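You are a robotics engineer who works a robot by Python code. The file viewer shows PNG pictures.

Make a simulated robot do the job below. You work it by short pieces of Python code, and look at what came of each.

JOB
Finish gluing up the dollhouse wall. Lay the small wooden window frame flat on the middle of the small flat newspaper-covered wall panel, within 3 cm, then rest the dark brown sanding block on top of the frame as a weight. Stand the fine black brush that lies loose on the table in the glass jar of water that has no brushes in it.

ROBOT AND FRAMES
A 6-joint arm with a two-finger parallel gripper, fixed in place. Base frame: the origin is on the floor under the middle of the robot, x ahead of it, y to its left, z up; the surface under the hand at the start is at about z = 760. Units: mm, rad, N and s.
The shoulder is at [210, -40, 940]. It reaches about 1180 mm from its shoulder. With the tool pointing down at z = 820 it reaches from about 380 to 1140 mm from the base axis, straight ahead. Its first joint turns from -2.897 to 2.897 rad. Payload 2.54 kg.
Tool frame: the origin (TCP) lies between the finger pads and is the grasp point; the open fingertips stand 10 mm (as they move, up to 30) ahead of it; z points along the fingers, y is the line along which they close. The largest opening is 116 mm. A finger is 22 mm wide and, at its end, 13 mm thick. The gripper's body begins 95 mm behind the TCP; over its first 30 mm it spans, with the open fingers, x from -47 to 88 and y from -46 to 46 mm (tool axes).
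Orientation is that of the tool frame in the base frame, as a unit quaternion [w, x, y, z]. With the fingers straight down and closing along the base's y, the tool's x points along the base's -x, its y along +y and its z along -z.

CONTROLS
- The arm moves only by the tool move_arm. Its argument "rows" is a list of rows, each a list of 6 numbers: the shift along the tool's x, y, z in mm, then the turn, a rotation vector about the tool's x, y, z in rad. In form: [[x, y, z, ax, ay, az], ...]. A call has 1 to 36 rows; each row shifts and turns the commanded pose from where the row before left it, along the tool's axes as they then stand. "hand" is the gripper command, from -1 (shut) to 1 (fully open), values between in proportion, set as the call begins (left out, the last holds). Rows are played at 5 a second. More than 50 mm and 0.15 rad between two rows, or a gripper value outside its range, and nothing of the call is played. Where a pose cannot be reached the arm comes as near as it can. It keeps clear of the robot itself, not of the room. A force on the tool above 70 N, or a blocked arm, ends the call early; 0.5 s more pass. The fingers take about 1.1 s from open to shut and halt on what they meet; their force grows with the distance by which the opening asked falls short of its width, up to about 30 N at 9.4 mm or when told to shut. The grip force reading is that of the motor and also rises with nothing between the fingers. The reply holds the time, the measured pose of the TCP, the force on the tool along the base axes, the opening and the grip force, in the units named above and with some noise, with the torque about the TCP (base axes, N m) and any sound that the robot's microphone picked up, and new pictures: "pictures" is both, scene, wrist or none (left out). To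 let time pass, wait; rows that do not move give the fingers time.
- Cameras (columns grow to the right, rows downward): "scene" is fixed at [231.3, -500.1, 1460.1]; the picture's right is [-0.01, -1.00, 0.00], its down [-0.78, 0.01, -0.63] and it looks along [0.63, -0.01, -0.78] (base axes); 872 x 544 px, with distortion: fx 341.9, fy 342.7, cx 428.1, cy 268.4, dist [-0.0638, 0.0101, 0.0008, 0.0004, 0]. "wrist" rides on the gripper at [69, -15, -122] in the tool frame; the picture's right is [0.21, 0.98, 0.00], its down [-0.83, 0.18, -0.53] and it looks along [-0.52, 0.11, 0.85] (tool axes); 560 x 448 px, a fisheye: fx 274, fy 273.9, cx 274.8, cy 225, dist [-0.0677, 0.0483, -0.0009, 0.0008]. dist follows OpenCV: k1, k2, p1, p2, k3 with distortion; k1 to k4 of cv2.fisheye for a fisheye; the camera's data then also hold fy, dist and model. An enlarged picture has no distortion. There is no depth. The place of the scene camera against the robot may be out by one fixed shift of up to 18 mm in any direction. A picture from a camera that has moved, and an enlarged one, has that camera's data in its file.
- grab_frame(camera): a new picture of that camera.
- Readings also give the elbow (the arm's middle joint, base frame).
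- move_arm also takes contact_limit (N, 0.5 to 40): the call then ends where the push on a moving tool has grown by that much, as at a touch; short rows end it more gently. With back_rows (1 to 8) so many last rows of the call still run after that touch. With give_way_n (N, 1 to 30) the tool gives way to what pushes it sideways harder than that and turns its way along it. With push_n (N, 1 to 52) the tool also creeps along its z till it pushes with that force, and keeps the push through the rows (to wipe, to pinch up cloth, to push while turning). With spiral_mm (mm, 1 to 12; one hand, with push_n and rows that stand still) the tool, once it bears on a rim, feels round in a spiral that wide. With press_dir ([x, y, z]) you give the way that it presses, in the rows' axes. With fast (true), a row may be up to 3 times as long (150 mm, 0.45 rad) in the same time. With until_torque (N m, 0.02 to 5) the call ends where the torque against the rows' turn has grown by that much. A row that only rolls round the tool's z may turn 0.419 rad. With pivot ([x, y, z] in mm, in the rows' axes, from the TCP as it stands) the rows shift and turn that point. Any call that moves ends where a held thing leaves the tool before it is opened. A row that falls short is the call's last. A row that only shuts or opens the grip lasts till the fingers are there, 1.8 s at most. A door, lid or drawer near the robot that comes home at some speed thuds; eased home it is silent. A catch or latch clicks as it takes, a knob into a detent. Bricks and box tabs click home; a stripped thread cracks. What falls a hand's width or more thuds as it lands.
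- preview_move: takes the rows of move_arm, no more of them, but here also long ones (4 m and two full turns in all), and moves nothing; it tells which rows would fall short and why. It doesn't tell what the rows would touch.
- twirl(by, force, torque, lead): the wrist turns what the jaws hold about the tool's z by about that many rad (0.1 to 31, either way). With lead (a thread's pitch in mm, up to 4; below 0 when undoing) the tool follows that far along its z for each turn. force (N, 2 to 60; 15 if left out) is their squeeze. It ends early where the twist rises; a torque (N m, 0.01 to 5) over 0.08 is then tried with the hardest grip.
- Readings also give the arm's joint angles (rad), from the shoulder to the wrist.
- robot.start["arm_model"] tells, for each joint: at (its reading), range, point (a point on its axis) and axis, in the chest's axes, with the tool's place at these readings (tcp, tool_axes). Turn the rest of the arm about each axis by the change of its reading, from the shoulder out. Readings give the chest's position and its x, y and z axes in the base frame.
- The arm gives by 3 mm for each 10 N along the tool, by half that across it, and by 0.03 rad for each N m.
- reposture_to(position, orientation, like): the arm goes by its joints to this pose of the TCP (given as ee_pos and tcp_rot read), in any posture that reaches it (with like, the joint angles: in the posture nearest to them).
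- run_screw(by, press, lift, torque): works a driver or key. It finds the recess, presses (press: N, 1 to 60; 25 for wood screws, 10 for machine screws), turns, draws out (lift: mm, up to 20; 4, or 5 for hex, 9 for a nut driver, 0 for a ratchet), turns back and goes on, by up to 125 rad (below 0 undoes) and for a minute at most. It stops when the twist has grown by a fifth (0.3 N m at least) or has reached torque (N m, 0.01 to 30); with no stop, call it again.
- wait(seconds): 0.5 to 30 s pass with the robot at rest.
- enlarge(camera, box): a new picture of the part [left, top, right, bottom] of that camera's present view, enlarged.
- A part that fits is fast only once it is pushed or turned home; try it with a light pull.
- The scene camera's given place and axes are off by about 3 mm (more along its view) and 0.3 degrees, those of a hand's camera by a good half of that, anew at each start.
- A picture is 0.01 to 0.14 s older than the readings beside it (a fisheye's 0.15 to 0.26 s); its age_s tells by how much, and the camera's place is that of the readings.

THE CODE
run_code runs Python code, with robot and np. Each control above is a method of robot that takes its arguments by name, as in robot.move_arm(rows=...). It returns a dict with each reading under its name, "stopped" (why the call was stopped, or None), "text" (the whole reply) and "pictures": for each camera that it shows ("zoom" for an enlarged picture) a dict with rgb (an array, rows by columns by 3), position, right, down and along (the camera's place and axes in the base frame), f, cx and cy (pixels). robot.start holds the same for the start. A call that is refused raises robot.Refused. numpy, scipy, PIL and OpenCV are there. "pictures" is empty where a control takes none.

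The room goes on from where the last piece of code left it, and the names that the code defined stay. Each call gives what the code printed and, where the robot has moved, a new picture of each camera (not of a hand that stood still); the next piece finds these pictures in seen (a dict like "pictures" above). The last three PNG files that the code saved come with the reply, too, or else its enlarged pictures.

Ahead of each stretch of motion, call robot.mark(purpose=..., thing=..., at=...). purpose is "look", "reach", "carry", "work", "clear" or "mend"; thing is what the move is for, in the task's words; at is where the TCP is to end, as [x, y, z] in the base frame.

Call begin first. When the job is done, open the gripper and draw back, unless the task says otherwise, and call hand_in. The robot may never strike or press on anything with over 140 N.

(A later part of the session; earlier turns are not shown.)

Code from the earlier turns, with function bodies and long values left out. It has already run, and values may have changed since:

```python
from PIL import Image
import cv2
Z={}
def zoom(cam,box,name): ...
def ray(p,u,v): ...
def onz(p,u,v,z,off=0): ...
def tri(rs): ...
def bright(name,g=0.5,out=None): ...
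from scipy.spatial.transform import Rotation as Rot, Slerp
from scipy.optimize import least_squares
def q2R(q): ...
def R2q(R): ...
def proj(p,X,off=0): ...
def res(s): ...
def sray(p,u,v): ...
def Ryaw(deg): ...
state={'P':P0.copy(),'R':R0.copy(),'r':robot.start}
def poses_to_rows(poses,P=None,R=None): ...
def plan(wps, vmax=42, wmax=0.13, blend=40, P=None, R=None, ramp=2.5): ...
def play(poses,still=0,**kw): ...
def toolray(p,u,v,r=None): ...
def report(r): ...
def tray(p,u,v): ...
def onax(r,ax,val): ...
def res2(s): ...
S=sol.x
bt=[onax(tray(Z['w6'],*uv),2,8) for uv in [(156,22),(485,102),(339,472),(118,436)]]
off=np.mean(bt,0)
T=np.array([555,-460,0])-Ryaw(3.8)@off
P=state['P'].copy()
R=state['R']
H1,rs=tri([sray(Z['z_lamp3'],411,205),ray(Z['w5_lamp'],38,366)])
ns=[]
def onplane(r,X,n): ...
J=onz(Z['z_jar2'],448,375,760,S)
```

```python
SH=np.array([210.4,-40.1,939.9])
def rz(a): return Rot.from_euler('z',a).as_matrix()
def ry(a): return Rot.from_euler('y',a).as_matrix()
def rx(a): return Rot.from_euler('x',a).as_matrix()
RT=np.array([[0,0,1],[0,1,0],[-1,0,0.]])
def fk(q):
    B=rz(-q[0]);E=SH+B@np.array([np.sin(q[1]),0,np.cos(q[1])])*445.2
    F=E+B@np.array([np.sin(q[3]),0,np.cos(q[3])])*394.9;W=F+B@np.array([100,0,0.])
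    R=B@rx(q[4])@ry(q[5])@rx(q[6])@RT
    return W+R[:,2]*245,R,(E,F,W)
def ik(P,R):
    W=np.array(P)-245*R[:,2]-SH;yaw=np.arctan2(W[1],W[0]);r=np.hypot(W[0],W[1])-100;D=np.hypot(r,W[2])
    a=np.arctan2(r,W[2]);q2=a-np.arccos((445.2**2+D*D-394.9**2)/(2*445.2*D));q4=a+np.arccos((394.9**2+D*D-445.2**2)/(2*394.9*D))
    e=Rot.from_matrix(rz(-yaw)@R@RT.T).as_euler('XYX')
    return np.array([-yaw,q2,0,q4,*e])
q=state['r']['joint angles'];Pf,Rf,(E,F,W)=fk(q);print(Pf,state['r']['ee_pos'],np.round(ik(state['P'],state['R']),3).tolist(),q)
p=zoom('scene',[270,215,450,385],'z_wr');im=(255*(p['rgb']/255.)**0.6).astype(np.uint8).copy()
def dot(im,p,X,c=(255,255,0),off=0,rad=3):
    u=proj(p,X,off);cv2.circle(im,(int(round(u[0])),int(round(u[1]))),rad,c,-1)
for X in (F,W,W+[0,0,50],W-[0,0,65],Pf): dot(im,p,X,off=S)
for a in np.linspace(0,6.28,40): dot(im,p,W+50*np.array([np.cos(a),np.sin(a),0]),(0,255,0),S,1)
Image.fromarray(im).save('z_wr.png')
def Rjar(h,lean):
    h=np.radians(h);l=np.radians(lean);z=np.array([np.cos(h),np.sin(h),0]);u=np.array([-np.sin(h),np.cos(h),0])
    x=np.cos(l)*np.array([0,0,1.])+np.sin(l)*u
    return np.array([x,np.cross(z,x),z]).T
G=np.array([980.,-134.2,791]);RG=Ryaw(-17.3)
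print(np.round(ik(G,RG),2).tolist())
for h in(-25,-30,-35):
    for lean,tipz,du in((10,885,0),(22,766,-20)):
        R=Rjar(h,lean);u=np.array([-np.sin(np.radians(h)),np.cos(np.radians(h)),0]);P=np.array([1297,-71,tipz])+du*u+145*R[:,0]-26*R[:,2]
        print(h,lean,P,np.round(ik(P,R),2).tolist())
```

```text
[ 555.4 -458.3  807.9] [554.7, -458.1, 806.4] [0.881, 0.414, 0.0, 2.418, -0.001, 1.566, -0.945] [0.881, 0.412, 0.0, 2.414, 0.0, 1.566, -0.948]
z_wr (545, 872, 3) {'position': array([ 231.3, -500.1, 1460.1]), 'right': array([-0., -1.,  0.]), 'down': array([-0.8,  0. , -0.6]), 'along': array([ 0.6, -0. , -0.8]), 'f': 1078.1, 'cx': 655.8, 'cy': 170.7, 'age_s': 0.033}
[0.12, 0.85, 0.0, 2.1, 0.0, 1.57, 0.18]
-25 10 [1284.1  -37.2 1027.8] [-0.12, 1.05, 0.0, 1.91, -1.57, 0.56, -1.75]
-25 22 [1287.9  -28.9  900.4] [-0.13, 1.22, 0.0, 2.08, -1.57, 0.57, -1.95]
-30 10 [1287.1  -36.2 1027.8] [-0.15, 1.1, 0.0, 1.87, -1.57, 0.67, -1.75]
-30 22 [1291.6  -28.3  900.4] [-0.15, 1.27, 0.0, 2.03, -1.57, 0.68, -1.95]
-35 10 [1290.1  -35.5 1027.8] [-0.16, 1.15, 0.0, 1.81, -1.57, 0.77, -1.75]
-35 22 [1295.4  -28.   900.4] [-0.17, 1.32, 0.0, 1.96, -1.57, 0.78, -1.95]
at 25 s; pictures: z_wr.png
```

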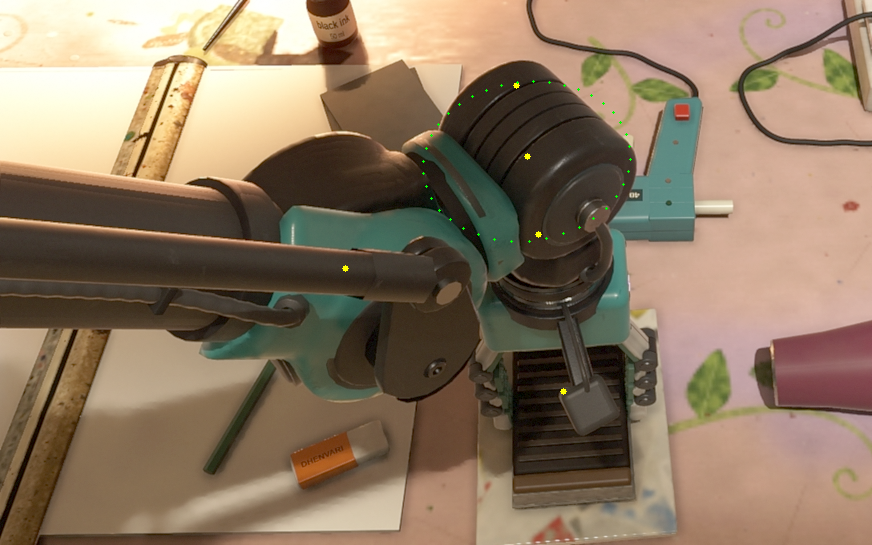

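```python
P=state['P'].copy();R=state['R'].copy()
robot.mark(purpose='clear',thing='dark brown sanding block',at=[565,-448,862])
r=play([(P,R)]*3+plan([(P+[0,0,40],R),(P+[10,10,56],R)],vmax=22,blend=15,ramp=1.5),hand=0.72,pictures='none')
robot.mark(purpose='reach',thing='fine black brush',at=[980,-134,791])
r=play(plan([([870,-150,880],Ryaw(-12)),([972,-132,850],RG)],vmax=42,blend=90),hand=-0.45)
zoom('wrist',[200,70,350,300],'w8')
zoom('scene',[350,295,500,400],'z8')
```

```text
stopped None t 27.2 pos [ 565.9 -449.9  861.8] F [ 0.5  0.5 -0.1] T [-0.04, -0.03, 0.01] gap 99.3 gf 0.1 q [0.857, 0.318, 0.0, 2.271, 0.0, 1.567, -0.922]
joints allow a turn about the tool's z of: [3.84, -2.094]
cmd-meas [-1.2  1.8  0.6] [-0.1 -0.  -0. ]
stopped None t 30.7 pos [ 973.2 -133.4  850.6] F [ 0.1  0.  -0.4] T [0.01, 0.0, 0.03] gap 32.5 gf 0.1 q [0.12, 0.766, 0.0, 2.0, -0.002, 1.573, 0.18]
joints allow a turn about the tool's z of: [2.793, -3.142]
cmd-meas [-1.2  1.4 -0.6] [ 0.1 -0.  -0.1]
w8 (560, 560, 3) {'position': array([ 902.4, -127.1,  972.4]), 'right': array([ 0.1,  1. , -0. ]), 'down': array([ 0.8, -0.1,  0.5]), 'along': array([ 0.5, -0. , -0.8]), 'f': 581.4, 'cx': 279.2, 'cy': 390.5, 'age_s': 0.208}
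z8 (545, 872, 3) {'position': array([ 231.3, -500.1, 1460.1]), 'right': array([-0., -1.,  0.]), 'down': array([-0.8,  0. , -0.6]), 'along': array([ 0.6, -0. , -0.8]), 'f': 1753.9, 'cx': 452.3, 'cy': -136.4, 'age_s': 0.044}
at 31 s; pictures: scene, wrist, w8.png, z8.png
```

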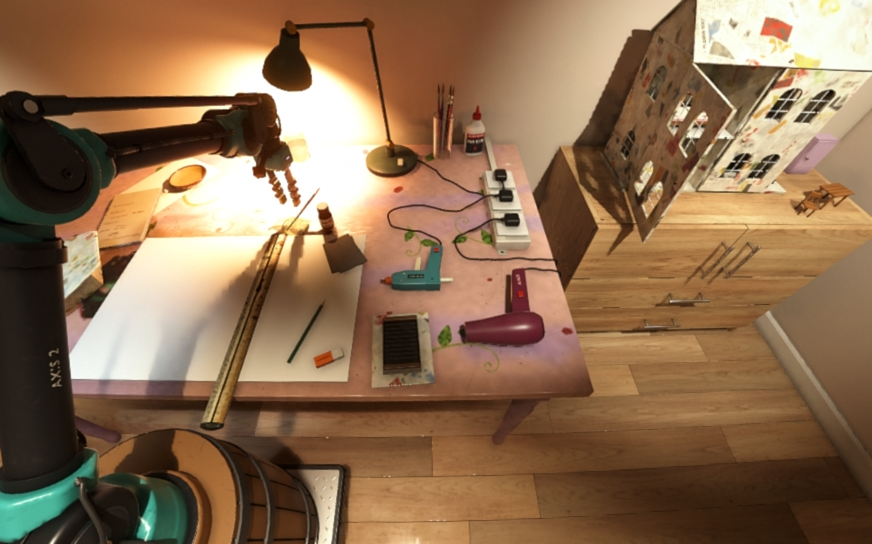

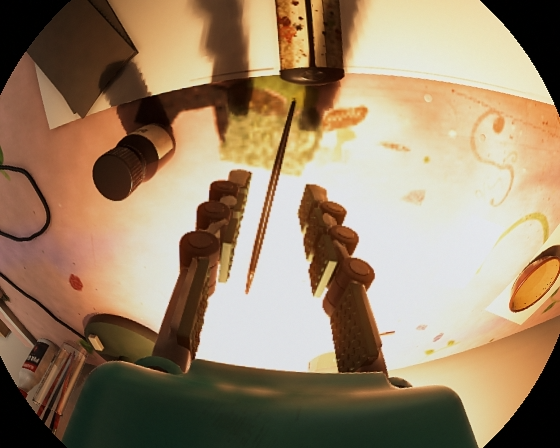

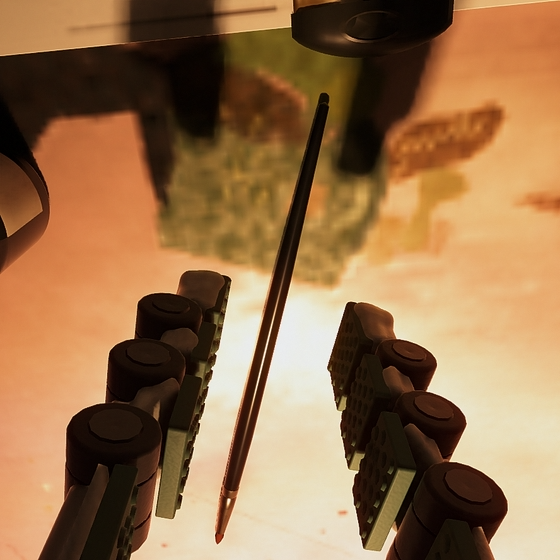

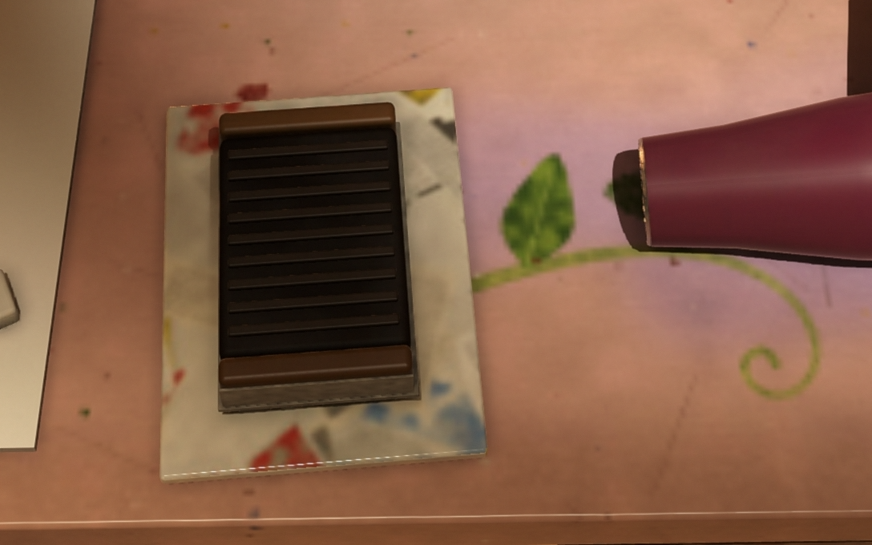

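```python
W8=seen['wrist']
e=onax(tray(Z['w8'],324,100),2,86.5);t=onax(tray(Z['w8'],217,544),2,86.5);print(e,t,np.linalg.norm(e-t),np.degrees(np.arctan2(e[1]-t[1],e[0]-t[0])))
print(onz(Z['w8'],324,100,764),onz(Z['w8'],217,544,764))
print('tips',onax(tray(Z['w8'],231,277),2,30),onax(tray(Z['w8'],347,302),2,30))
for a,b in [((284,230),(301,234)),((257,340),(275,344)),((238,420),(255,424))]:
    A=onax(tray(Z['w8'],*a),2,86.5);B=onax(tray(Z['w8'],*b),2,86.5);print((A+B)/2,np.linalg.norm(A-B))
zoom('wrist',[290,325,410,385],'w8j')
```

```text
[51.6  4.1 86.5] [-156.9    3.1   86.5] 208.51999238180898 0.2901715082634173
[ 923.7 -114.7  764. ] [1121.4 -177.4  764. ]
tips [  8.4 -14.8  30. ] [ 8.1 18.4 30. ]
[ 7.6  4.  86.5] 6.343375995783689
[-38.3   3.8  86.5] 7.458943512328823
[-78.8   3.5  86.5] 7.714046553977579
w8j (560, 560, 3) {'position': array([ 902.4, -127.1,  972.4]), 'right': array([ 0.1,  1. , -0. ]), 'down': array([ 0.8, -0.1,  0.5]), 'along': array([ 0.5, -0. , -0.8]), 'f': 959.8, 'cx': -56.2, 'cy': -270.5, 'age_s': 0.208}
at 31 s; pictures: w8j.png
```

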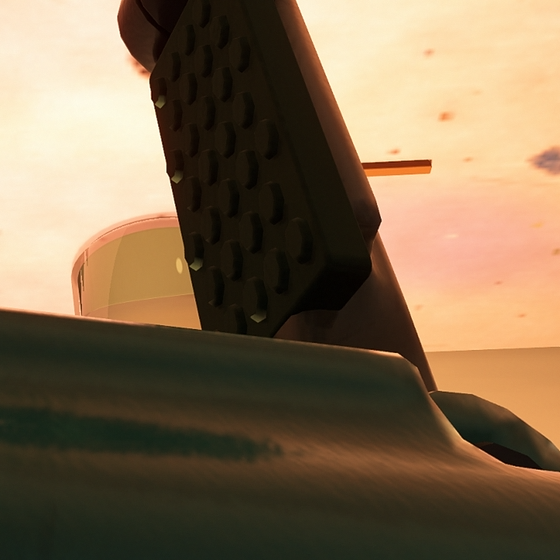

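```python
print([onz(Z['w8j'],*uv,760) for uv in [(72,270),(100,233),(170,211)]],onz(Z['w8j'],431,172,760),onz(Z['z_jar2'],155,479,760,S))
G=state['P']+RG@np.array([-12,1.5,0]);G[2]=0
robot.mark(purpose='reach',thing='fine black brush',at=[float(G[0]),float(G[1]),790.5])
r=play(plan([(G+[0,0,822],RG),(G+[0,0,797],RG)],vmax=20,blend=20,ramp=2),hand=-0.65,pictures='none')
r=play([(G+[0,0,z],RG) for z in [794.5,792.5,791,789.5,788,786.5,785]],contact_limit=2.5)
zoom('wrist',[225,130,335,250],'w9');bright('w9',0.7)
zoom('scene',[262,178,345,245],'z9')
```

```text
[array([1295.7, -108.5,  760. ]), array([1270.3,  -97.3,  760. ]), array([1257.7,  -70.8,  760. ])] [1240.6   23.5  760. ] [1232.2   21.2  760. ]
stopped None t 32.1 pos [ 985.  -136.1  796.4] F [ 0.5 -0.2 -0.7] T [0.02, 0.02, 0.0] gap 20.2 gf 0.0 q [0.122, 0.852, 0.0, 2.073, 0.0, 1.573, 0.178]
joints allow a turn about the tool's z of: [2.793, -3.142]
cmd-meas [-1.1  2.   0.6] [ 0.1 -0.1 -0.1]
stopped stopped in row 6: the force on the tool changed by as much as was asked; the commanded pose now lies on the row's line, as far along as the tool got t 33.8 pos [ 984.3 -136.1  790.2] F [-0.2  0.5 -0.3] T [0.03, 0.0, 0.01] gap 20.2 gf 0.0 q [0.122, 0.857, 0.0, 2.087, 0.0, 1.573, 0.178]
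joints allow a turn about the tool's z of: [2.793, -3.142]
stopped in row 6: the force on the tool changed by as much as was asked; the commanded pose now lies on the row's line, as far along as the tool got
cmd-meas [0. 0. 0.] [0. 0. 0.]
w9 (560, 560, 3) {'position': array([ 913.9, -130. ,  912.4]), 'right': array([ 0.1,  1. , -0. ]), 'down': array([ 0.8, -0.1,  0.5]), 'along': array([ 0.5, -0. , -0.8]), 'f': 1204.0, 'cx': 254.5, 'cy': 447.6, 'age_s': 0.215}
z9 (545, 872, 3) {'position': array([ 231.3, -500.1, 1460.1]), 'right': array([-0., -1.,  0.]), 'down': array([-0.8,  0. , -0.6]), 'along': array([ 0.6, -0. , -0.8]), 'f': 2712.6, 'cx': 1439.7, 'cy': 731.2, 'age_s': 0.051}
at 34 s; pictures: scene, wrist, w9.png, z9.png
```

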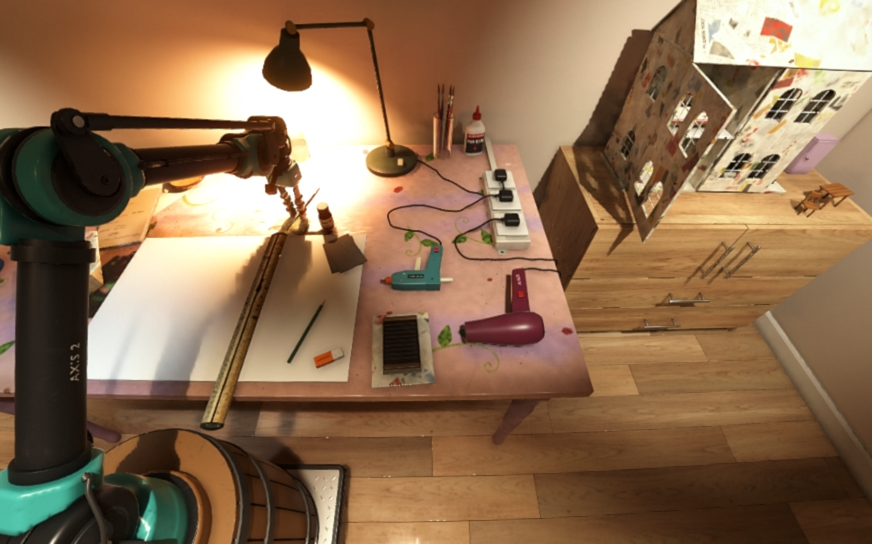

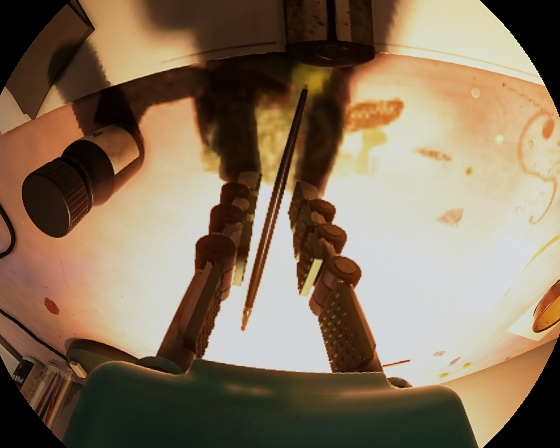

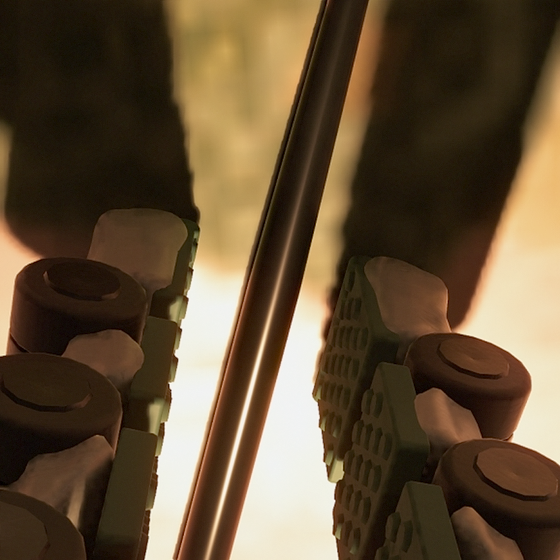

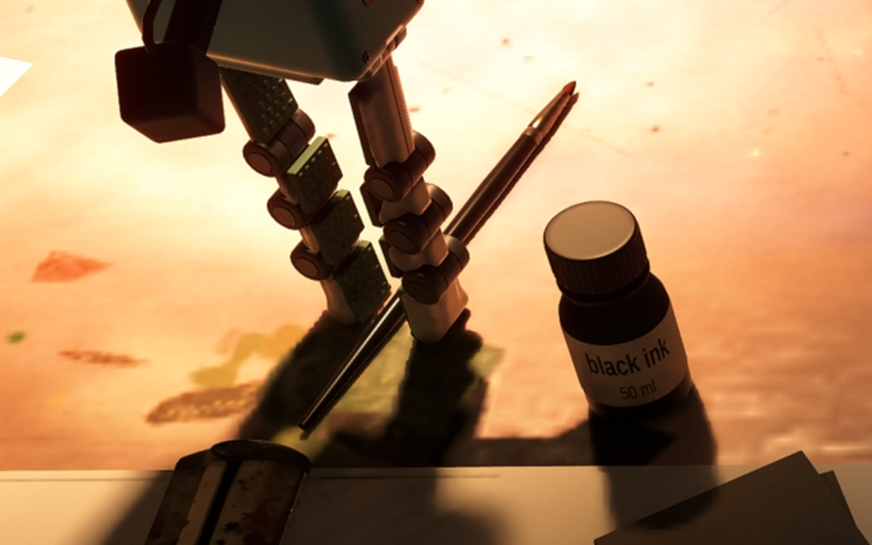

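```python
r=play([],still=3,hand=-1)
zoom('wrist',[215,70,345,345],'w10');bright('w10',0.8)
JAR=np.array([1298.,-70.,0])
TIP=np.array([-145,0,26.]);END=np.array([62,0,26.])
def dseg(X,a,b):
    t=np.clip((X-a)@(b-a)/((b-a)@(b-a)),0,1);return np.linalg.norm(X-a-t*(b-a))
def clearance(P,R):
    q=ik(P,R);_,_,(E,F,W)=fk(q)
    sp=[(W,55),(F,70),(F+[0,0,50],50),((F+W)/2,50),(P+R@[0,0,-180],45),(P+R@[0,0,-130],60),(P+R@[75,-15,-135],32),(P+R@[0,0,-55],35),(P+R@[0,0,10],25)]
    br=[(P+R@(END+(TIP-END)*s),4) for s in np.linspace(0,1,9)]
    lamp=min(min(np.linalg.norm(X-[1150,-172,1118])-68,dseg(X,np.array([1150,-172,1118.]),np.array([1165,-200,1206.]))-30)-rr for X,rr in sp+br)
    ink=min(dseg(X,np.array([940,-233,760.]),np.array([940,-233,830.]))-22-rr for X,rr in sp+br)
    jar=min(np.hypot(max(np.linalg.norm((X-JAR)[:2])-38,0),max(X[2]-865,0))-rr for X,rr in sp+br)
    return q,lamp,ink,jar,min(X[2] for X,rr in br)-760
P=state['P'].copy();R=state['R'].copy()
HJ=-28
Pa=P+[-8,6,55];Rb=Rjar(HJ,8);Pb=np.array([1255,-48,895])-Rb@TIP
qa=ik(Pa,R);qb=ik(Pb,Rb)
wps=[(Pa,R)]
for s in np.linspace(0,1,13)[1:]:
    Pq,Rq,_=fk(qa+(qb-qa)*s);wps.append((Pq,Rq))
carry=plan(wps,vmax=25,wmax=0.135,blend=25)
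print(len(carry))
for p_,r_ in carry:
    q,*c=clearance(p_,r_);print(p_,p_+r_@TIP,np.round(q,2).tolist(),np.array(c))
print(robot.preview_move(rows=poses_to_rows(carry))['text'])
```

```text
stopped None t 35.0 pos [ 984.4 -134.9  789.9] F [ 0.5  0.5 -0.4] T [0.0, -0.01, -0.05] gap 7.1 gf 30.6 q [0.122, 0.857, 0.0, 2.086, 0.0, 1.574, 0.178]
mean force: [-0.02, 0.02, -0.13]
joints allow a turn about the tool's z of: [2.793, -3.142]
cmd-meas [-0.1 -1.2  0.3] [-0.3 -0.2 -0.1]
w10 (560, 560, 3) {'position': array([ 913.9, -129.5,  912.7]), 'right': array([ 0.1,  1. , -0. ]), 'down': array([ 0.8, -0.1,  0.5]), 'along': array([ 0.5, -0. , -0.8]), 'f': 483.9, 'cx': 268.5, 'cy': 323.5, 'age_s': 0.199}
29
[ 983.3 -135.3  797.3] [1121.7 -178.4  771.1] [0.12, 0.85, 0.0, 2.08, -0.0, 1.57, 0.18] [ 63.3  52.3 165.   11.1]
[ 980.8 -133.5  814. ] [1119.3 -176.5  787.8] [0.12, 0.82, 0.0, 2.05, -0.0, 1.57, 0.18] [ 59.8  57.5 166.1  27.8]
[ 979.  -132.   835.4] [1117.9 -173.9  809.9] [0.12, 0.79, 0.0, 2.02, -0.01, 1.57, 0.17] [ 57.3  61.1 165.9  49.2]
[ 985.  -136.2  844.4] [1126.7 -170.5  823.1] [0.11, 0.79, 0.0, 2.0, -0.05, 1.55, 0.12] [ 56.2  59.4 156.6  56.5]
[ 997.1 -144.5  844.6] [1142.  -165.8  829.1] [0.09, 0.8, 0.0, 2.0, -0.12, 1.5, 0.04] [ 56.   57.7 141.   54.5]
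[1009.5 -152.1  846. ] [1156.2 -159.6  834.5] [0.08, 0.8, 0.0, 2.0, -0.19, 1.46, -0.05] [ 56.6  51.4 125.7  54.7]
[1022.1 -158.9  848.9] [1168.9 -152.3  839.6] [0.07, 0.81, 0.0, 2.0, -0.26, 1.42, -0.13] [ 58.   39.9 111.1  57.4]
[1034.6 -164.8  853.1] [1180.2 -144.1  844. ] [0.06, 0.82, 0.0, 2.0, -0.33, 1.38, -0.21] [60.1 35.  97.2 62.4]
[1047.3 -169.6  858.5] [1190.1 -135.3  847.7] [0.04, 0.83, 0.0, 2.0, -0.4, 1.34, -0.29] [62.8 37.9 84.1 69.7]
[1059.9 -173.2  865. ] [1198.7 -126.1  850.6] [0.03, 0.83, 0.0, 2.0, -0.46, 1.31, -0.37] [66.1 48.1 72.  79.1]
[1072.5 -175.7  872.5] [1206.1 -116.8  852.8] [0.02, 0.84, 0.0, 1.99, -0.53, 1.27, -0.45] [61.6 63.6 61.1 90.3]
[1085.1 -176.8  880.9] [1212.4 -107.7  854.3] [0.01, 0.85, 0.0, 1.99, -0.59, 1.23, -0.53] [56.7 82.3 51.5 94.3]
[1097.5 -176.7  890. ] [1217.6  -98.8  855.2] [-0.0, 0.86, 0.0, 1.99, -0.66, 1.19, -0.61] [ 52.2 103.   43.4  95.2]
[1109.7 -175.1  899.7] [1222.   -90.6  855.5] [-0.01, 0.86, 0.0, 1.99, -0.72, 1.16, -0.68] [ 48.2 124.9  36.8  95.5]
[1121.8 -172.2  910. ] [1225.5  -83.   855.4] [-0.03, 0.87, 0.0, 1.99, -0.79, 1.12, -0.76] [ 44.8 147.6  31.6  95.4]
[1133.6 -167.9  920.6] [1228.4  -76.1  855.1] [-0.04, 0.88, 0.0, 1.99, -0.85, 1.08, -0.83] [ 42.3 170.9  27.9  95.1]
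[1145.1 -162.2  931.5] [1230.8  -70.2  854.7] [-0.05, 0.88, 0.0, 1.99, -0.91, 1.05, -0.91] [ 32.8 186.2  25.2  94.7]
[1156.3 -155.1  942.5] [1232.8  -65.2  854.4] [-0.06, 0.89, 0.0, 1.99, -0.97, 1.01, -0.98] [ 22.9 196.6  23.3  94.4]
[1167.1 -146.7  953.5] [1234.6  -61.1  854.4] [-0.07, 0.9, 0.0, 1.99, -1.03, 0.97, -1.06] [ 16.8 207.3  22.   94.4]
[1177.4 -136.9  964.5] [1236.2  -57.9  854.9] [-0.08, 0.9, 0.0, 1.99, -1.09, 0.94, -1.13] [ 15.5 218.3  20.9  94.9]
[1187.4 -125.8  975.3] [1237.8  -55.5  856.1] [-0.09, 0.91, 0.0, 1.99, -1.16, 0.9, -1.21] [ 19.4 229.5  19.9  96.1]
[1196.8 -113.5  985.8] [1239.5  -53.8  858.1] [-0.1, 0.92, 0.0, 1.99, -1.22, 0.87, -1.28] [ 28.4 240.8  18.7  98.1]
[1205.6 -100.1  996. ] [1241.3  -52.6  861.2] [-0.11, 0.92, 0.0, 1.99, -1.28, 0.83, -1.35] [ 31.4 252.3  17.3 101.2]
[1214.   -85.5 1005.6] [1243.4  -51.8  865.3] [-0.13, 0.93, 0.0, 1.99, -1.34, 0.8, -1.42] [ 39.1 264.   15.6 105.3]
[1221.7  -69.8 1014.8] [1245.7  -51.1  870.7] [-0.14, 0.94, 0.0, 1.98, -1.4, 0.76, -1.5] [ 53.6 269.4  14.5 110.7]
[1228.8  -53.3 1023.3] [1248.4  -50.3  877.3] [-0.15, 0.95, 0.0, 1.98, -1.45, 0.73, -1.57] [ 72.9 274.4  15.7 117.3]
[1235.3  -35.8 1031.1] [1251.4  -49.3  885.2] [-0.16, 0.95, 0.0, 1.98, -1.51, 0.69, -1.64] [ 85.7 279.6  20.1 125.2]
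[1239.6  -23.3 1036.3] [1253.8  -48.4  891.9] [-0.16, 0.96, 0.0, 1.98, -1.55, 0.67, -1.69] [ 94.5 283.2  25.1 131.9]
[1241.5  -18.  1038.6] [1255.  -48.  895.] [-0.17, 0.96, 0.0, 1.98, -1.57, 0.66, -1.71] [ 98.2 284.7  27.7 135. ]
every row is in reach
at 35 s; pictures: scene, wrist, w10.png
```

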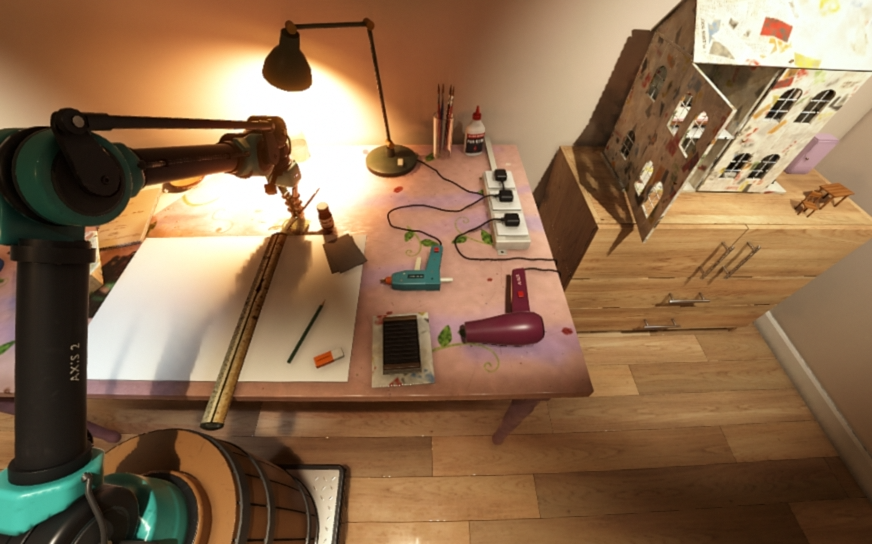

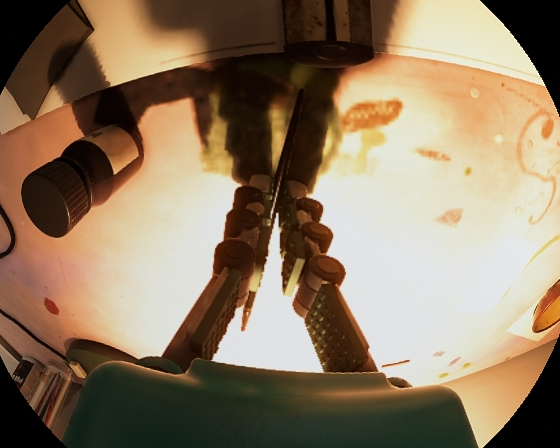

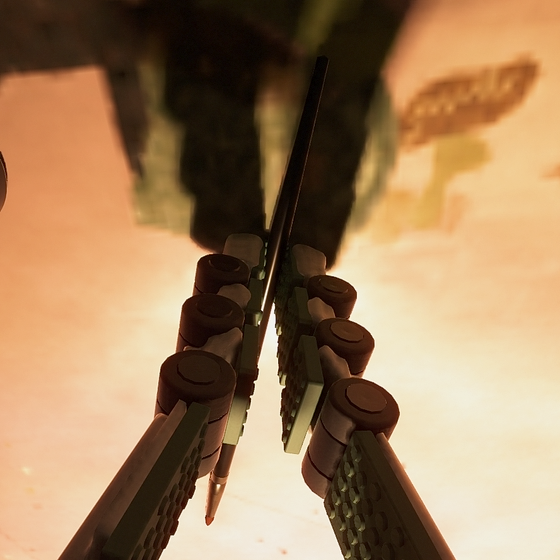

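```python
print(onax(tray(Z['w10'],207,526),2,26),onax(tray(Z['w10'],322,57),2,26))
Pa=P+[-6,8,50];Rb=Rjar(HJ,8);Pb=np.array([1250,-45,897])-Rb@TIP
qa=ik(Pa,R);qb=ik(Pb,Rb)
wps=[(Pa,R)]
for s in np.linspace(0,1,13)[1:]:
    Pq,Rq,_=fk(qa+(qb-qa)*s);wps.append((Pq+np.sin(np.pi*s)*np.array([-40,85,0]),Rq))
carry=plan(wps,vmax=26,wmax=0.138,blend=25)
print(len(carry))
for p_,r_ in carry:
    q,*c=clearance(p_,r_);print(p_,p_+r_@TIP,np.round(q,2).tolist(),np.array(c))
print(robot.preview_move(rows=poses_to_rows(carry))['text'])
```

```text
[-144.     1.5   26. ] [63.4  1.3 26. ]
28
[ 983.4 -134.9  797.7] [1121.8 -177.9  771.4] [0.12, 0.85, 0.0, 2.08, -0.0, 1.57, 0.18] [ 63.1  52.8 164.6  11.4]
[ 981.3 -132.1  815.1] [1119.7 -175.2  788.8] [0.12, 0.82, 0.0, 2.05, -0.0, 1.57, 0.18] [ 59.3  59.3 165.   28.8]
[ 980.4 -128.2  834.4] [1119.9 -168.5  809.8] [0.11, 0.8, 0.0, 2.02, -0.02, 1.56, 0.17] [ 58.5  65.1 161.5  47.9]
[ 984.7 -124.5  839.9] [1127.6 -154.8  820.5] [0.08, 0.78, 0.0, 2.02, -0.08, 1.53, 0.11] [ 65.3  69.7 148.3  51.2]
[ 991.4 -120.8  840.5] [1137.2 -137.2  826.6] [0.06, 0.78, 0.0, 2.03, -0.15, 1.5, 0.04] [ 76.5  75.3 132.3  49.8]
[ 998.6 -117.   842.8] [1145.5 -119.   832.4] [0.03, 0.77, 0.0, 2.04, -0.23, 1.46, -0.03] [ 89.   81.5 118.1  51.3]
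[1006.3 -113.1  846.5] [1152.8 -100.5  837.5] [0.0, 0.77, 0.0, 2.05, -0.3, 1.43, -0.1] [102.1  78.1 106.4  55.3]
[1014.5 -109.2  851.7] [1159.1  -82.3  842.1] [-0.02, 0.77, 0.0, 2.05, -0.37, 1.39, -0.18] [114.8  75.1  97.5  61.7]
[1023.4 -105.3  858. ] [1164.5  -64.7  845.8] [-0.05, 0.77, 0.0, 2.06, -0.45, 1.36, -0.25] [116.7  74.2  91.7  70.5]
[1032.8 -101.4  865.5] [1169.1  -48.1  848.7] [-0.07, 0.77, 0.0, 2.06, -0.52, 1.33, -0.33] [118.2  76.5  88.8  81.4]
[1042.8  -97.6  874. ] [1173.1  -32.9  850.8] [-0.09, 0.78, 0.0, 2.06, -0.59, 1.3, -0.4] [119.2  83.1  88.3  90.8]
[1053.4  -93.7  883.3] [1176.7  -19.4  852.3] [-0.11, 0.78, 0.0, 2.07, -0.66, 1.27, -0.48] [119.7  94.4  89.5  92.3]
[1064.5  -90.   893.3] [1179.9   -7.8  853.1] [-0.12, 0.79, 0.0, 2.07, -0.73, 1.24, -0.56] [119.8 109.8  91.5  93.1]
[1076.1  -86.2  904. ] [1183.     1.7  853.4] [-0.14, 0.79, 0.0, 2.06, -0.79, 1.21, -0.64] [119.3 128.6  93.6  93.4]
[1088.1  -82.3  915. ] [1185.9    8.9  853.4] [-0.15, 0.8, 0.0, 2.06, -0.86, 1.18, -0.72] [117.1 150.2  95.1  93.4]
[1100.5  -78.4  926.4] [1189.    13.8  853.3] [-0.16, 0.81, 0.0, 2.06, -0.92, 1.15, -0.81] [108.  173.8  95.5  93.3]
[1113.1  -74.4  938. ] [1192.2   16.4  853.2] [-0.17, 0.82, 0.0, 2.06, -0.99, 1.11, -0.89] [100.3 198.9  93.2  93.2]
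[1126.   -70.2  949.7] [1195.8   16.8  853.4] [-0.17, 0.83, 0.0, 2.05, -1.05, 1.07, -0.98] [ 80.1 224.9  89.1  93.4]
[1139.   -65.8  961.3] [1199.7   15.   854.1] [-0.18, 0.84, 0.0, 2.05, -1.11, 1.03, -1.06] [ 62.2 243.2  84.1  94.1]
[1152.1  -61.1  972.8] [1204.1   11.3  855.5] [-0.18, 0.86, 0.0, 2.04, -1.17, 0.99, -1.15] [ 48.8 258.8  78.1  95.5]
[1165.  -56.  984.] [1208.9    5.8  857.7] [-0.18, 0.87, 0.0, 2.03, -1.23, 0.95, -1.23] [ 41.8 266.8  71.5  97.7]
[1177.8  -50.5  994.8] [1214.4   -1.1  860.9] [-0.18, 0.88, 0.0, 2.03, -1.28, 0.9, -1.32] [ 42.2 274.6  64.5 100.9]
[1190.4  -44.5 1005.2] [1220.4   -9.1  865.4] [-0.18, 0.89, 0.0, 2.02, -1.34, 0.86, -1.4] [ 49.6 282.3  56.7 105.4]
[1202.6  -38.  1014.9] [1227.   -17.8  871.1] [-0.18, 0.91, 0.0, 2.01, -1.4, 0.81, -1.48] [ 62.6 289.9  46.5 111.1]
[1214.3  -30.9 1024.1] [1234.1  -27.   878.2] [-0.18, 0.92, 0.0, 2.01, -1.45, 0.76, -1.56] [ 79.4 292.4  37.2 118.2]
[1225.5  -23.1 1032.5] [1241.7  -36.   886.6] [-0.17, 0.93, 0.0, 2.0, -1.51, 0.71, -1.63] [ 94.5 290.4  31.2 126.6]
[1233.2  -17.4 1038.2] [1247.4  -42.3  893.7] [-0.17, 0.94, 0.0, 1.99, -1.55, 0.68, -1.69] [ 97.8 288.9  30.8 133.7]
[1236.5  -15.  1040.6] [1250.  -45.  897.] [-0.17, 0.95, 0.0, 1.99, -1.57, 0.66, -1.71] [ 99.2 288.2  31.8 137. ]
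every row is in reach
at 35 s; pictures: scene, wrist
```

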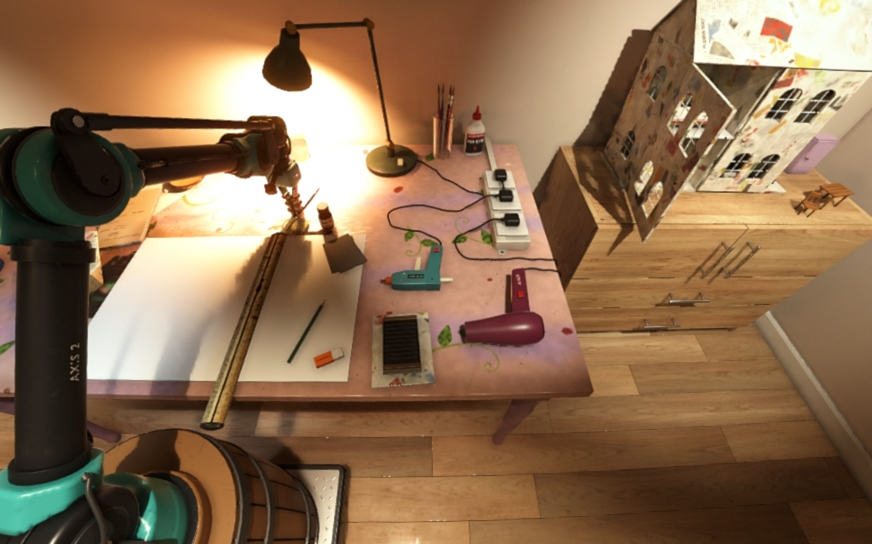

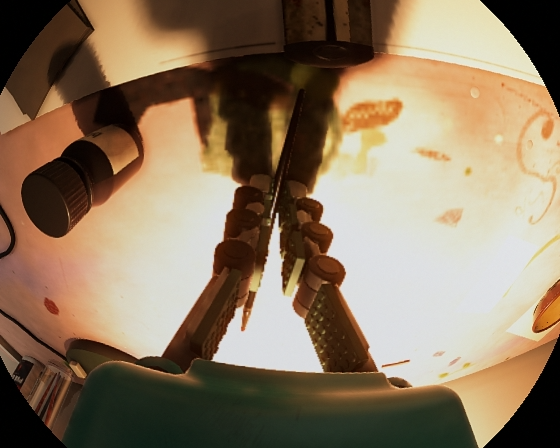

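```python
robot.mark(purpose='carry',thing='fine black brush',at=[1290,-28,902])
r=play(carry)
zoom('wrist',[190,230,330,370],'w11')
zoom('scene',[235,70,345,175],'z11')
```

```text
stopped None t 41.7 pos [1236.3  -15.2 1041.5] F [-0.6  0.7  0.8] T [-0.01, -0.01, -0.03] gap 7.1 gf 30.0 q [-0.171, 0.941, 0.0, 1.988, -1.58, 0.66, -1.696]
joints allow a turn about the tool's z of: [4.712, -1.222]
cmd-meas [ 0.2  0.2 -0.9] [-0.2  0.5  0. ]
w11 (560, 560, 3) {'position': array([1139. ,   61.8, 1107.2]), 'right': array([-0.4, -0.8,  0.3]), 'down': array([-0.6, -0. , -0.8]), 'along': array([ 0.7, -0.6, -0.5]), 'f': 926.1, 'cx': 341.3, 'cy': -17.2, 'age_s': 0.193}
z11 (545, 872, 3) {'position': array([ 231.3, -500.1, 1460.1]), 'right': array([-0., -1.,  0.]), 'down': array([-0.8,  0. , -0.6]), 'along': array([ 0.6, -0. , -0.8]), 'f': 1653.0, 'cx': 1126.0, 'cy': 999.8, 'age_s': 0.029}
at 42 s; pictures: scene, wrist, w11.png, z11.png
```

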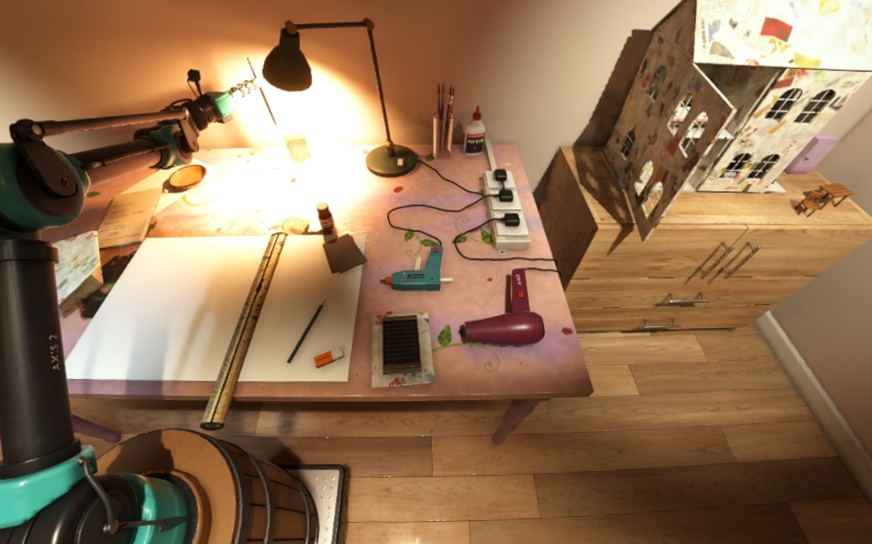

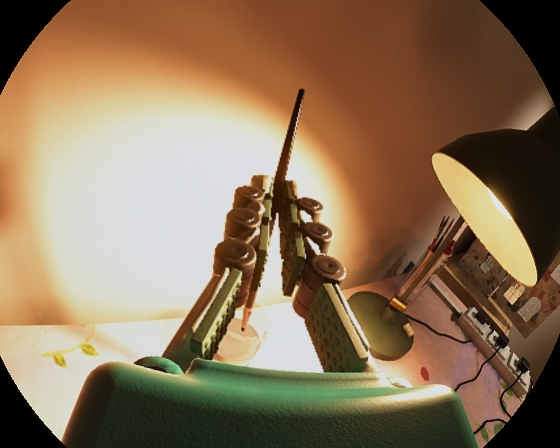

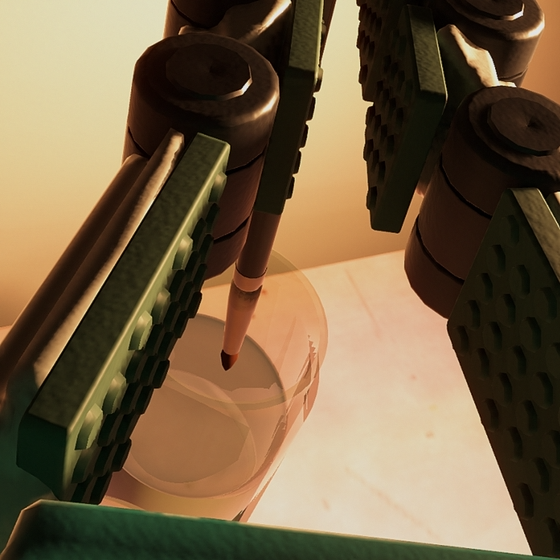

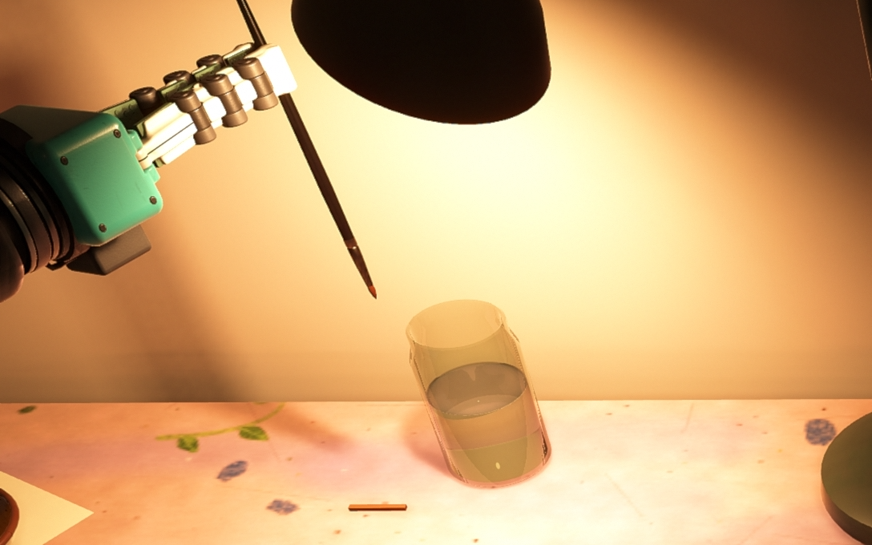

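```python
tipm,rs=tri([sray(Z['z11'],377,299),ray(Z['w11'],227,371)]);print('tip',tipm,rs,state['P']+state['R']@TIP)
rimw=[(275,251),(305,278),(325,315),(327,345),(316,375),(285,399),(245,406),(205,397)]
rims=[(266,130),(461,104),(340,165),(387,69),(300,90),(430,76),(420,147),(290,155)]
def rr(x):
    return [np.linalg.norm(onz(Z['w11'],*uv,x[2])[:2]-x[:2])-x[3] for uv in rimw]+[np.linalg.norm(onz(Z['z_jar2'],*uv,x[2],S)[:2]-x[:2])-x[3] for uv in rims]
sol=least_squares(rr,[1297,-71,863,32]);print(sol.x,sol.fun)
W11=seen['wrist']
print('lamp rim',tri([ray(W11,487,215),sray(Z['z_lamp2'],261,400)]))
```

```text
tip [1247.   -45.6  906.4] [array([-1. ,  1. , -1.1]), array([ 1. , -1. ,  1.1])] [1250.  -45.  897.]
[1285.9  -74.2  868.8   32.1] [-3.2 -2.7 -1.   0.1  1.2  1.6  1.5  1.  -0.9  2.9 -1.4  1.5 -0.2  1.8
  0.2 -2.3]
lamp rim (array([1175.7, -153.2, 1089.2]), [array([-0.4,  0. , -1. ]), array([ 0.4, -0. ,  1. ])])
at 42 s; pictures: none, as the robot has not moved
```

```python
JAR=np.array([1293.,-72.,0]);U=np.array([-np.sin(np.radians(HJ)),np.cos(np.radians(HJ)),0])
def jp(du,z,lean):
    R=Rjar(HJ,lean);return JAR+du*U+[0,0,z]-R@TIP,R
seg=plan([jp(0,890,8),jp(0,850,10),jp(-10,790,16)],vmax=17,blend=20)
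print(len(seg),robot.preview_move(rows=poses_to_rows(seg))['text'])
r=play(seg)
zoom('wrist',[180,215,340,370],'w12')
zoom('scene',[255,105,335,170],'z12')
```

```text
12 every row is in reach
stopped None t 44.6 pos [1283.4  -34.5  930.8] F [-0.6 -0.5 -0.1] T [-0.04, -0.02, 0.03] gap 7.1 gf 30.1 q [-0.141, 1.182, 0.0, 2.035, -1.569, 0.63, -1.848]
joints allow a turn about the tool's z of: [4.712, -1.047]
cmd-meas [ 0.7  1.2 -1.4] [-0.2 -0.1  0. ]
w12 (560, 560, 3) {'position': array([1191.1,   52.4,  993.6]), 'right': array([-0.4, -0.8,  0.5]), 'down': array([-0.7, -0.1, -0.7]), 'along': array([ 0.6, -0.6, -0.5]), 'f': 815.9, 'cx': 335.6, 'cy': 38.4, 'age_s': 0.21}
z12 (545, 872, 3) {'position': array([ 231.3, -500.1, 1460.1]), 'right': array([-0., -1.,  0.]), 'down': array([-0.8,  0. , -0.6]), 'along': array([ 0.6, -0. , -0.8]), 'f': 2694.7, 'cx': 1511.2, 'cy': 1327.5, 'age_s': 0.046}
at 45 s; pictures: scene, wrist, w12.png, z12.png
```

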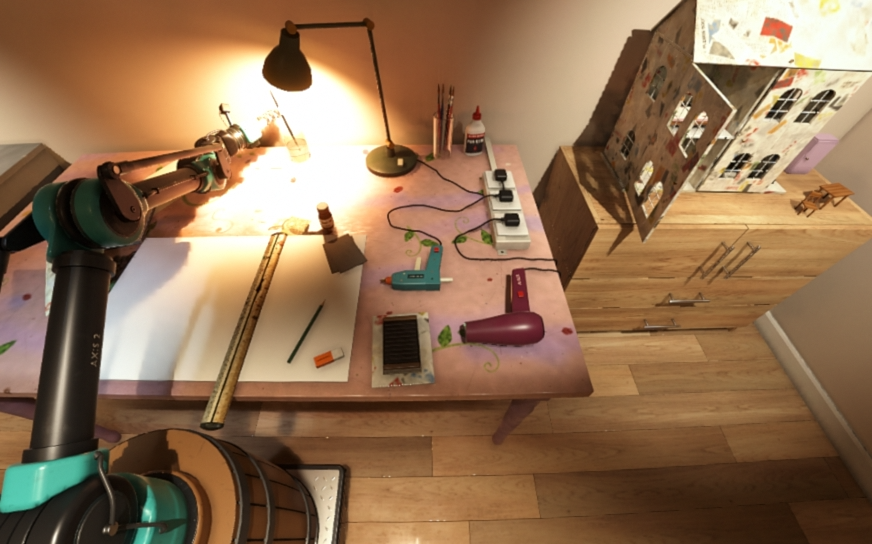

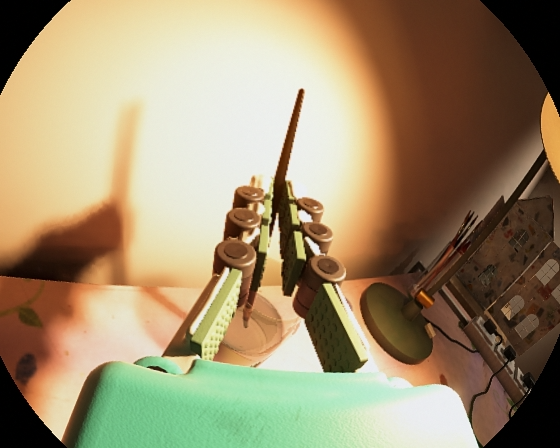

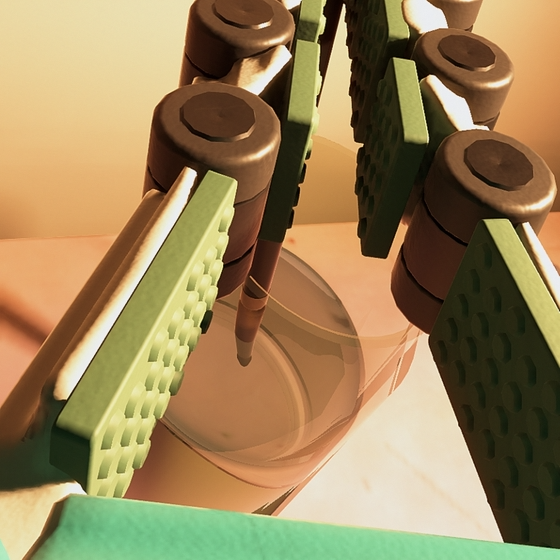

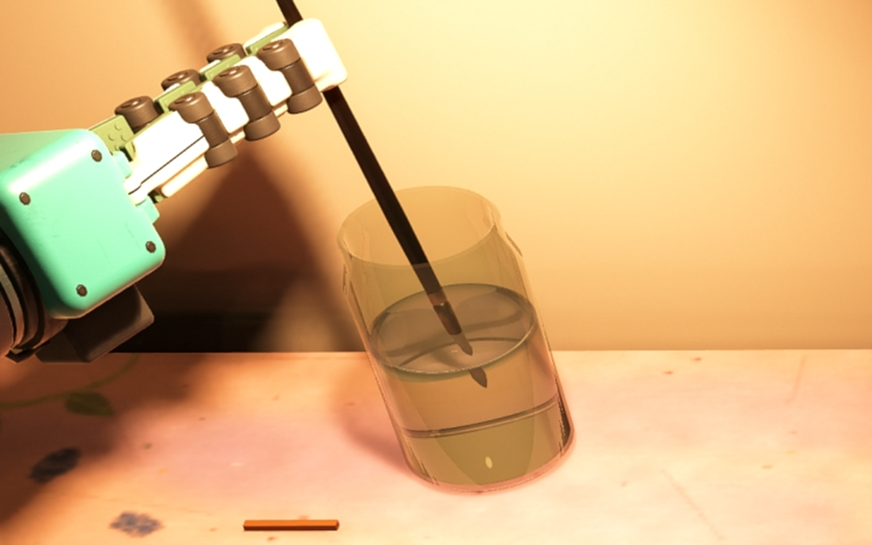

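```python
seg=[jp(-12.5,785,17.5),jp(-15,780,19),jp(-17,776,20.5),jp(-19,772,21.5),jp(-20,769,22),jp(-20,766.5,22),jp(-20,764,22),jp(-20,762,22),jp(-20,760,22),jp(-20,758,22)]
print(robot.preview_move(rows=poses_to_rows(seg))['text'])
r=play(seg,contact_limit=2.0)
print('tip',state['P']+state['R']@TIP)
zoom('wrist',[180,200,340,370],'w13')
zoom('scene',[255,105,335,170],'z13')
```

```text
every row is in reach
stopped stopped in row 10: the force on the tool changed by as much as was asked; the commanded pose now lies on the row's line, as far along as the tool got t 47.7 pos [1284.8  -29.5  894.1] F [ 0.1 -0.7  0.2] T [-0.03, -0.01, 0.0] gap 7.1 gf 29.5 q [-0.145, 1.236, 0.0, 2.07, -1.569, 0.634, -1.955]
joints allow a turn about the tool's z of: [4.887, -1.047]
stopped in row 10: the force on the tool changed by as much as was asked; the commanded pose now lies on the row's line, as far along as the tool got
cmd-meas [0. 0. 0.] [0. 0. 0.]
tip [1282.3  -89.1  759.4]
w13 (560, 560, 3) {'position': array([1195.8,   62. ,  952.8]), 'right': array([-0.4, -0.7,  0.6]), 'down': array([-0.7, -0.2, -0.7]), 'along': array([ 0.6, -0.7, -0.4]), 'f': 771.4, 'cx': 332.5, 'cy': 74.0, 'age_s': 0.187}
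z13 (545, 872, 3) {'position': array([ 231.3, -500.1, 1460.1]), 'right': array([-0., -1.,  0.]), 'down': array([-0.8,  0. , -0.6]), 'along': array([ 0.6, -0. , -0.8]), 'f': 2694.7, 'cx': 1511.2, 'cy': 1327.5, 'age_s': 0.023}
at 48 s; pictures: scene, wrist, w13.png, z13.png
```

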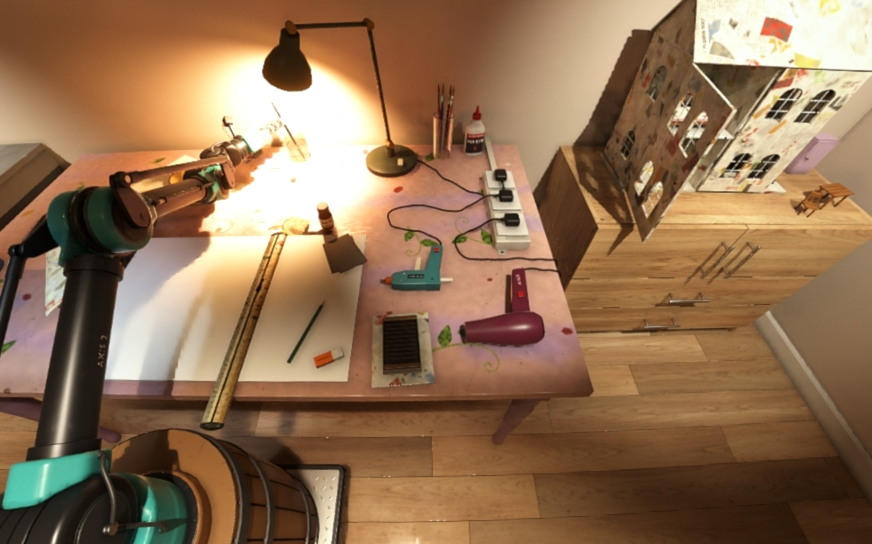

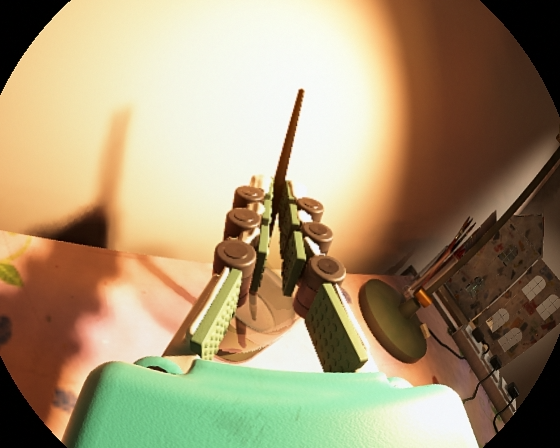

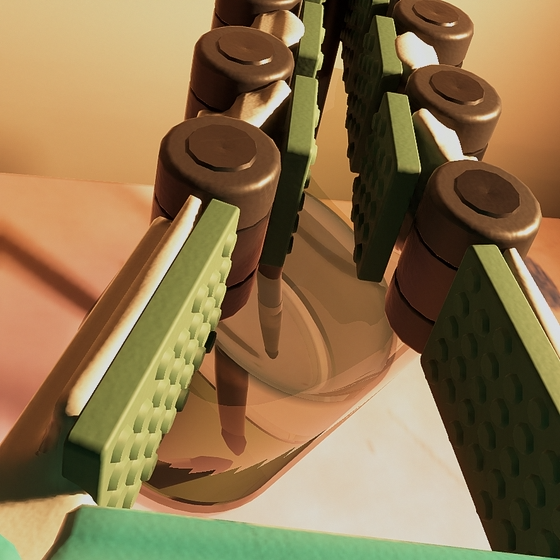

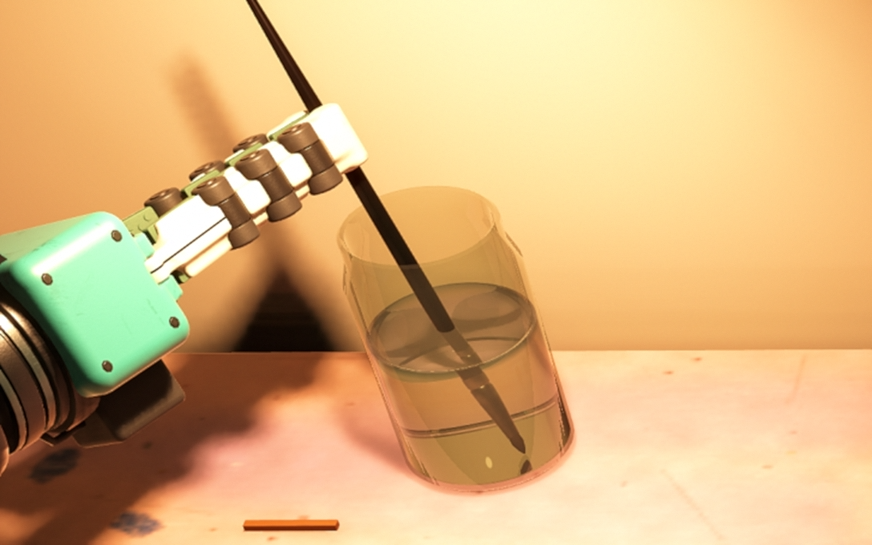

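```python
P=state['P'].copy();R=state['R'].copy()
Pend=P-150*R[:,2]+np.array([-20,0,45.])
robot.mark(purpose='clear',thing='fine black brush',at=[float(x) for x in Pend])
r=play([],still=4,hand=0.25)
zoom('wrist',[150,100,400,370],'w14')
zoom('scene',[250,95,340,170],'z14')
```

```text
stopped None t 49.4 pos [1285.   -29.2  894.3] F [ 0.  -0.1  0.3] T [-0.01, 0.05, 0.0] gap 72.3 gf 0.1 q [-0.145, 1.237, 0.0, 2.07, -1.574, 0.635, -1.948]
mean force: [-0.1, -0.1, 0.02]
joints allow a turn about the tool's z of: [4.887, -1.047]
cmd-meas [-0.2 -0.3 -0.2] [ 0.   0.1 -0. ]
w14 (560, 560, 3) {'position': array([1195.9,   61.7,  953.1]), 'right': array([-0.4, -0.7,  0.6]), 'down': array([-0.7, -0.2, -0.7]), 'along': array([ 0.6, -0.7, -0.4]), 'f': 464.9, 'cx': 279.2, 'cy': 254.2, 'age_s': 0.204}
z14 (545, 872, 3) {'position': array([ 231.3, -500.1, 1460.1]), 'right': array([-0., -1.,  0.]), 'down': array([-0.8,  0. , -0.6]), 'along': array([ 0.6, -0. , -0.8]), 'f': 2325.9, 'cx': 1366.5, 'cy': 1219.8, 'age_s': 0.04}
at 49 s; pictures: scene, wrist, w14.png, z14.png
```

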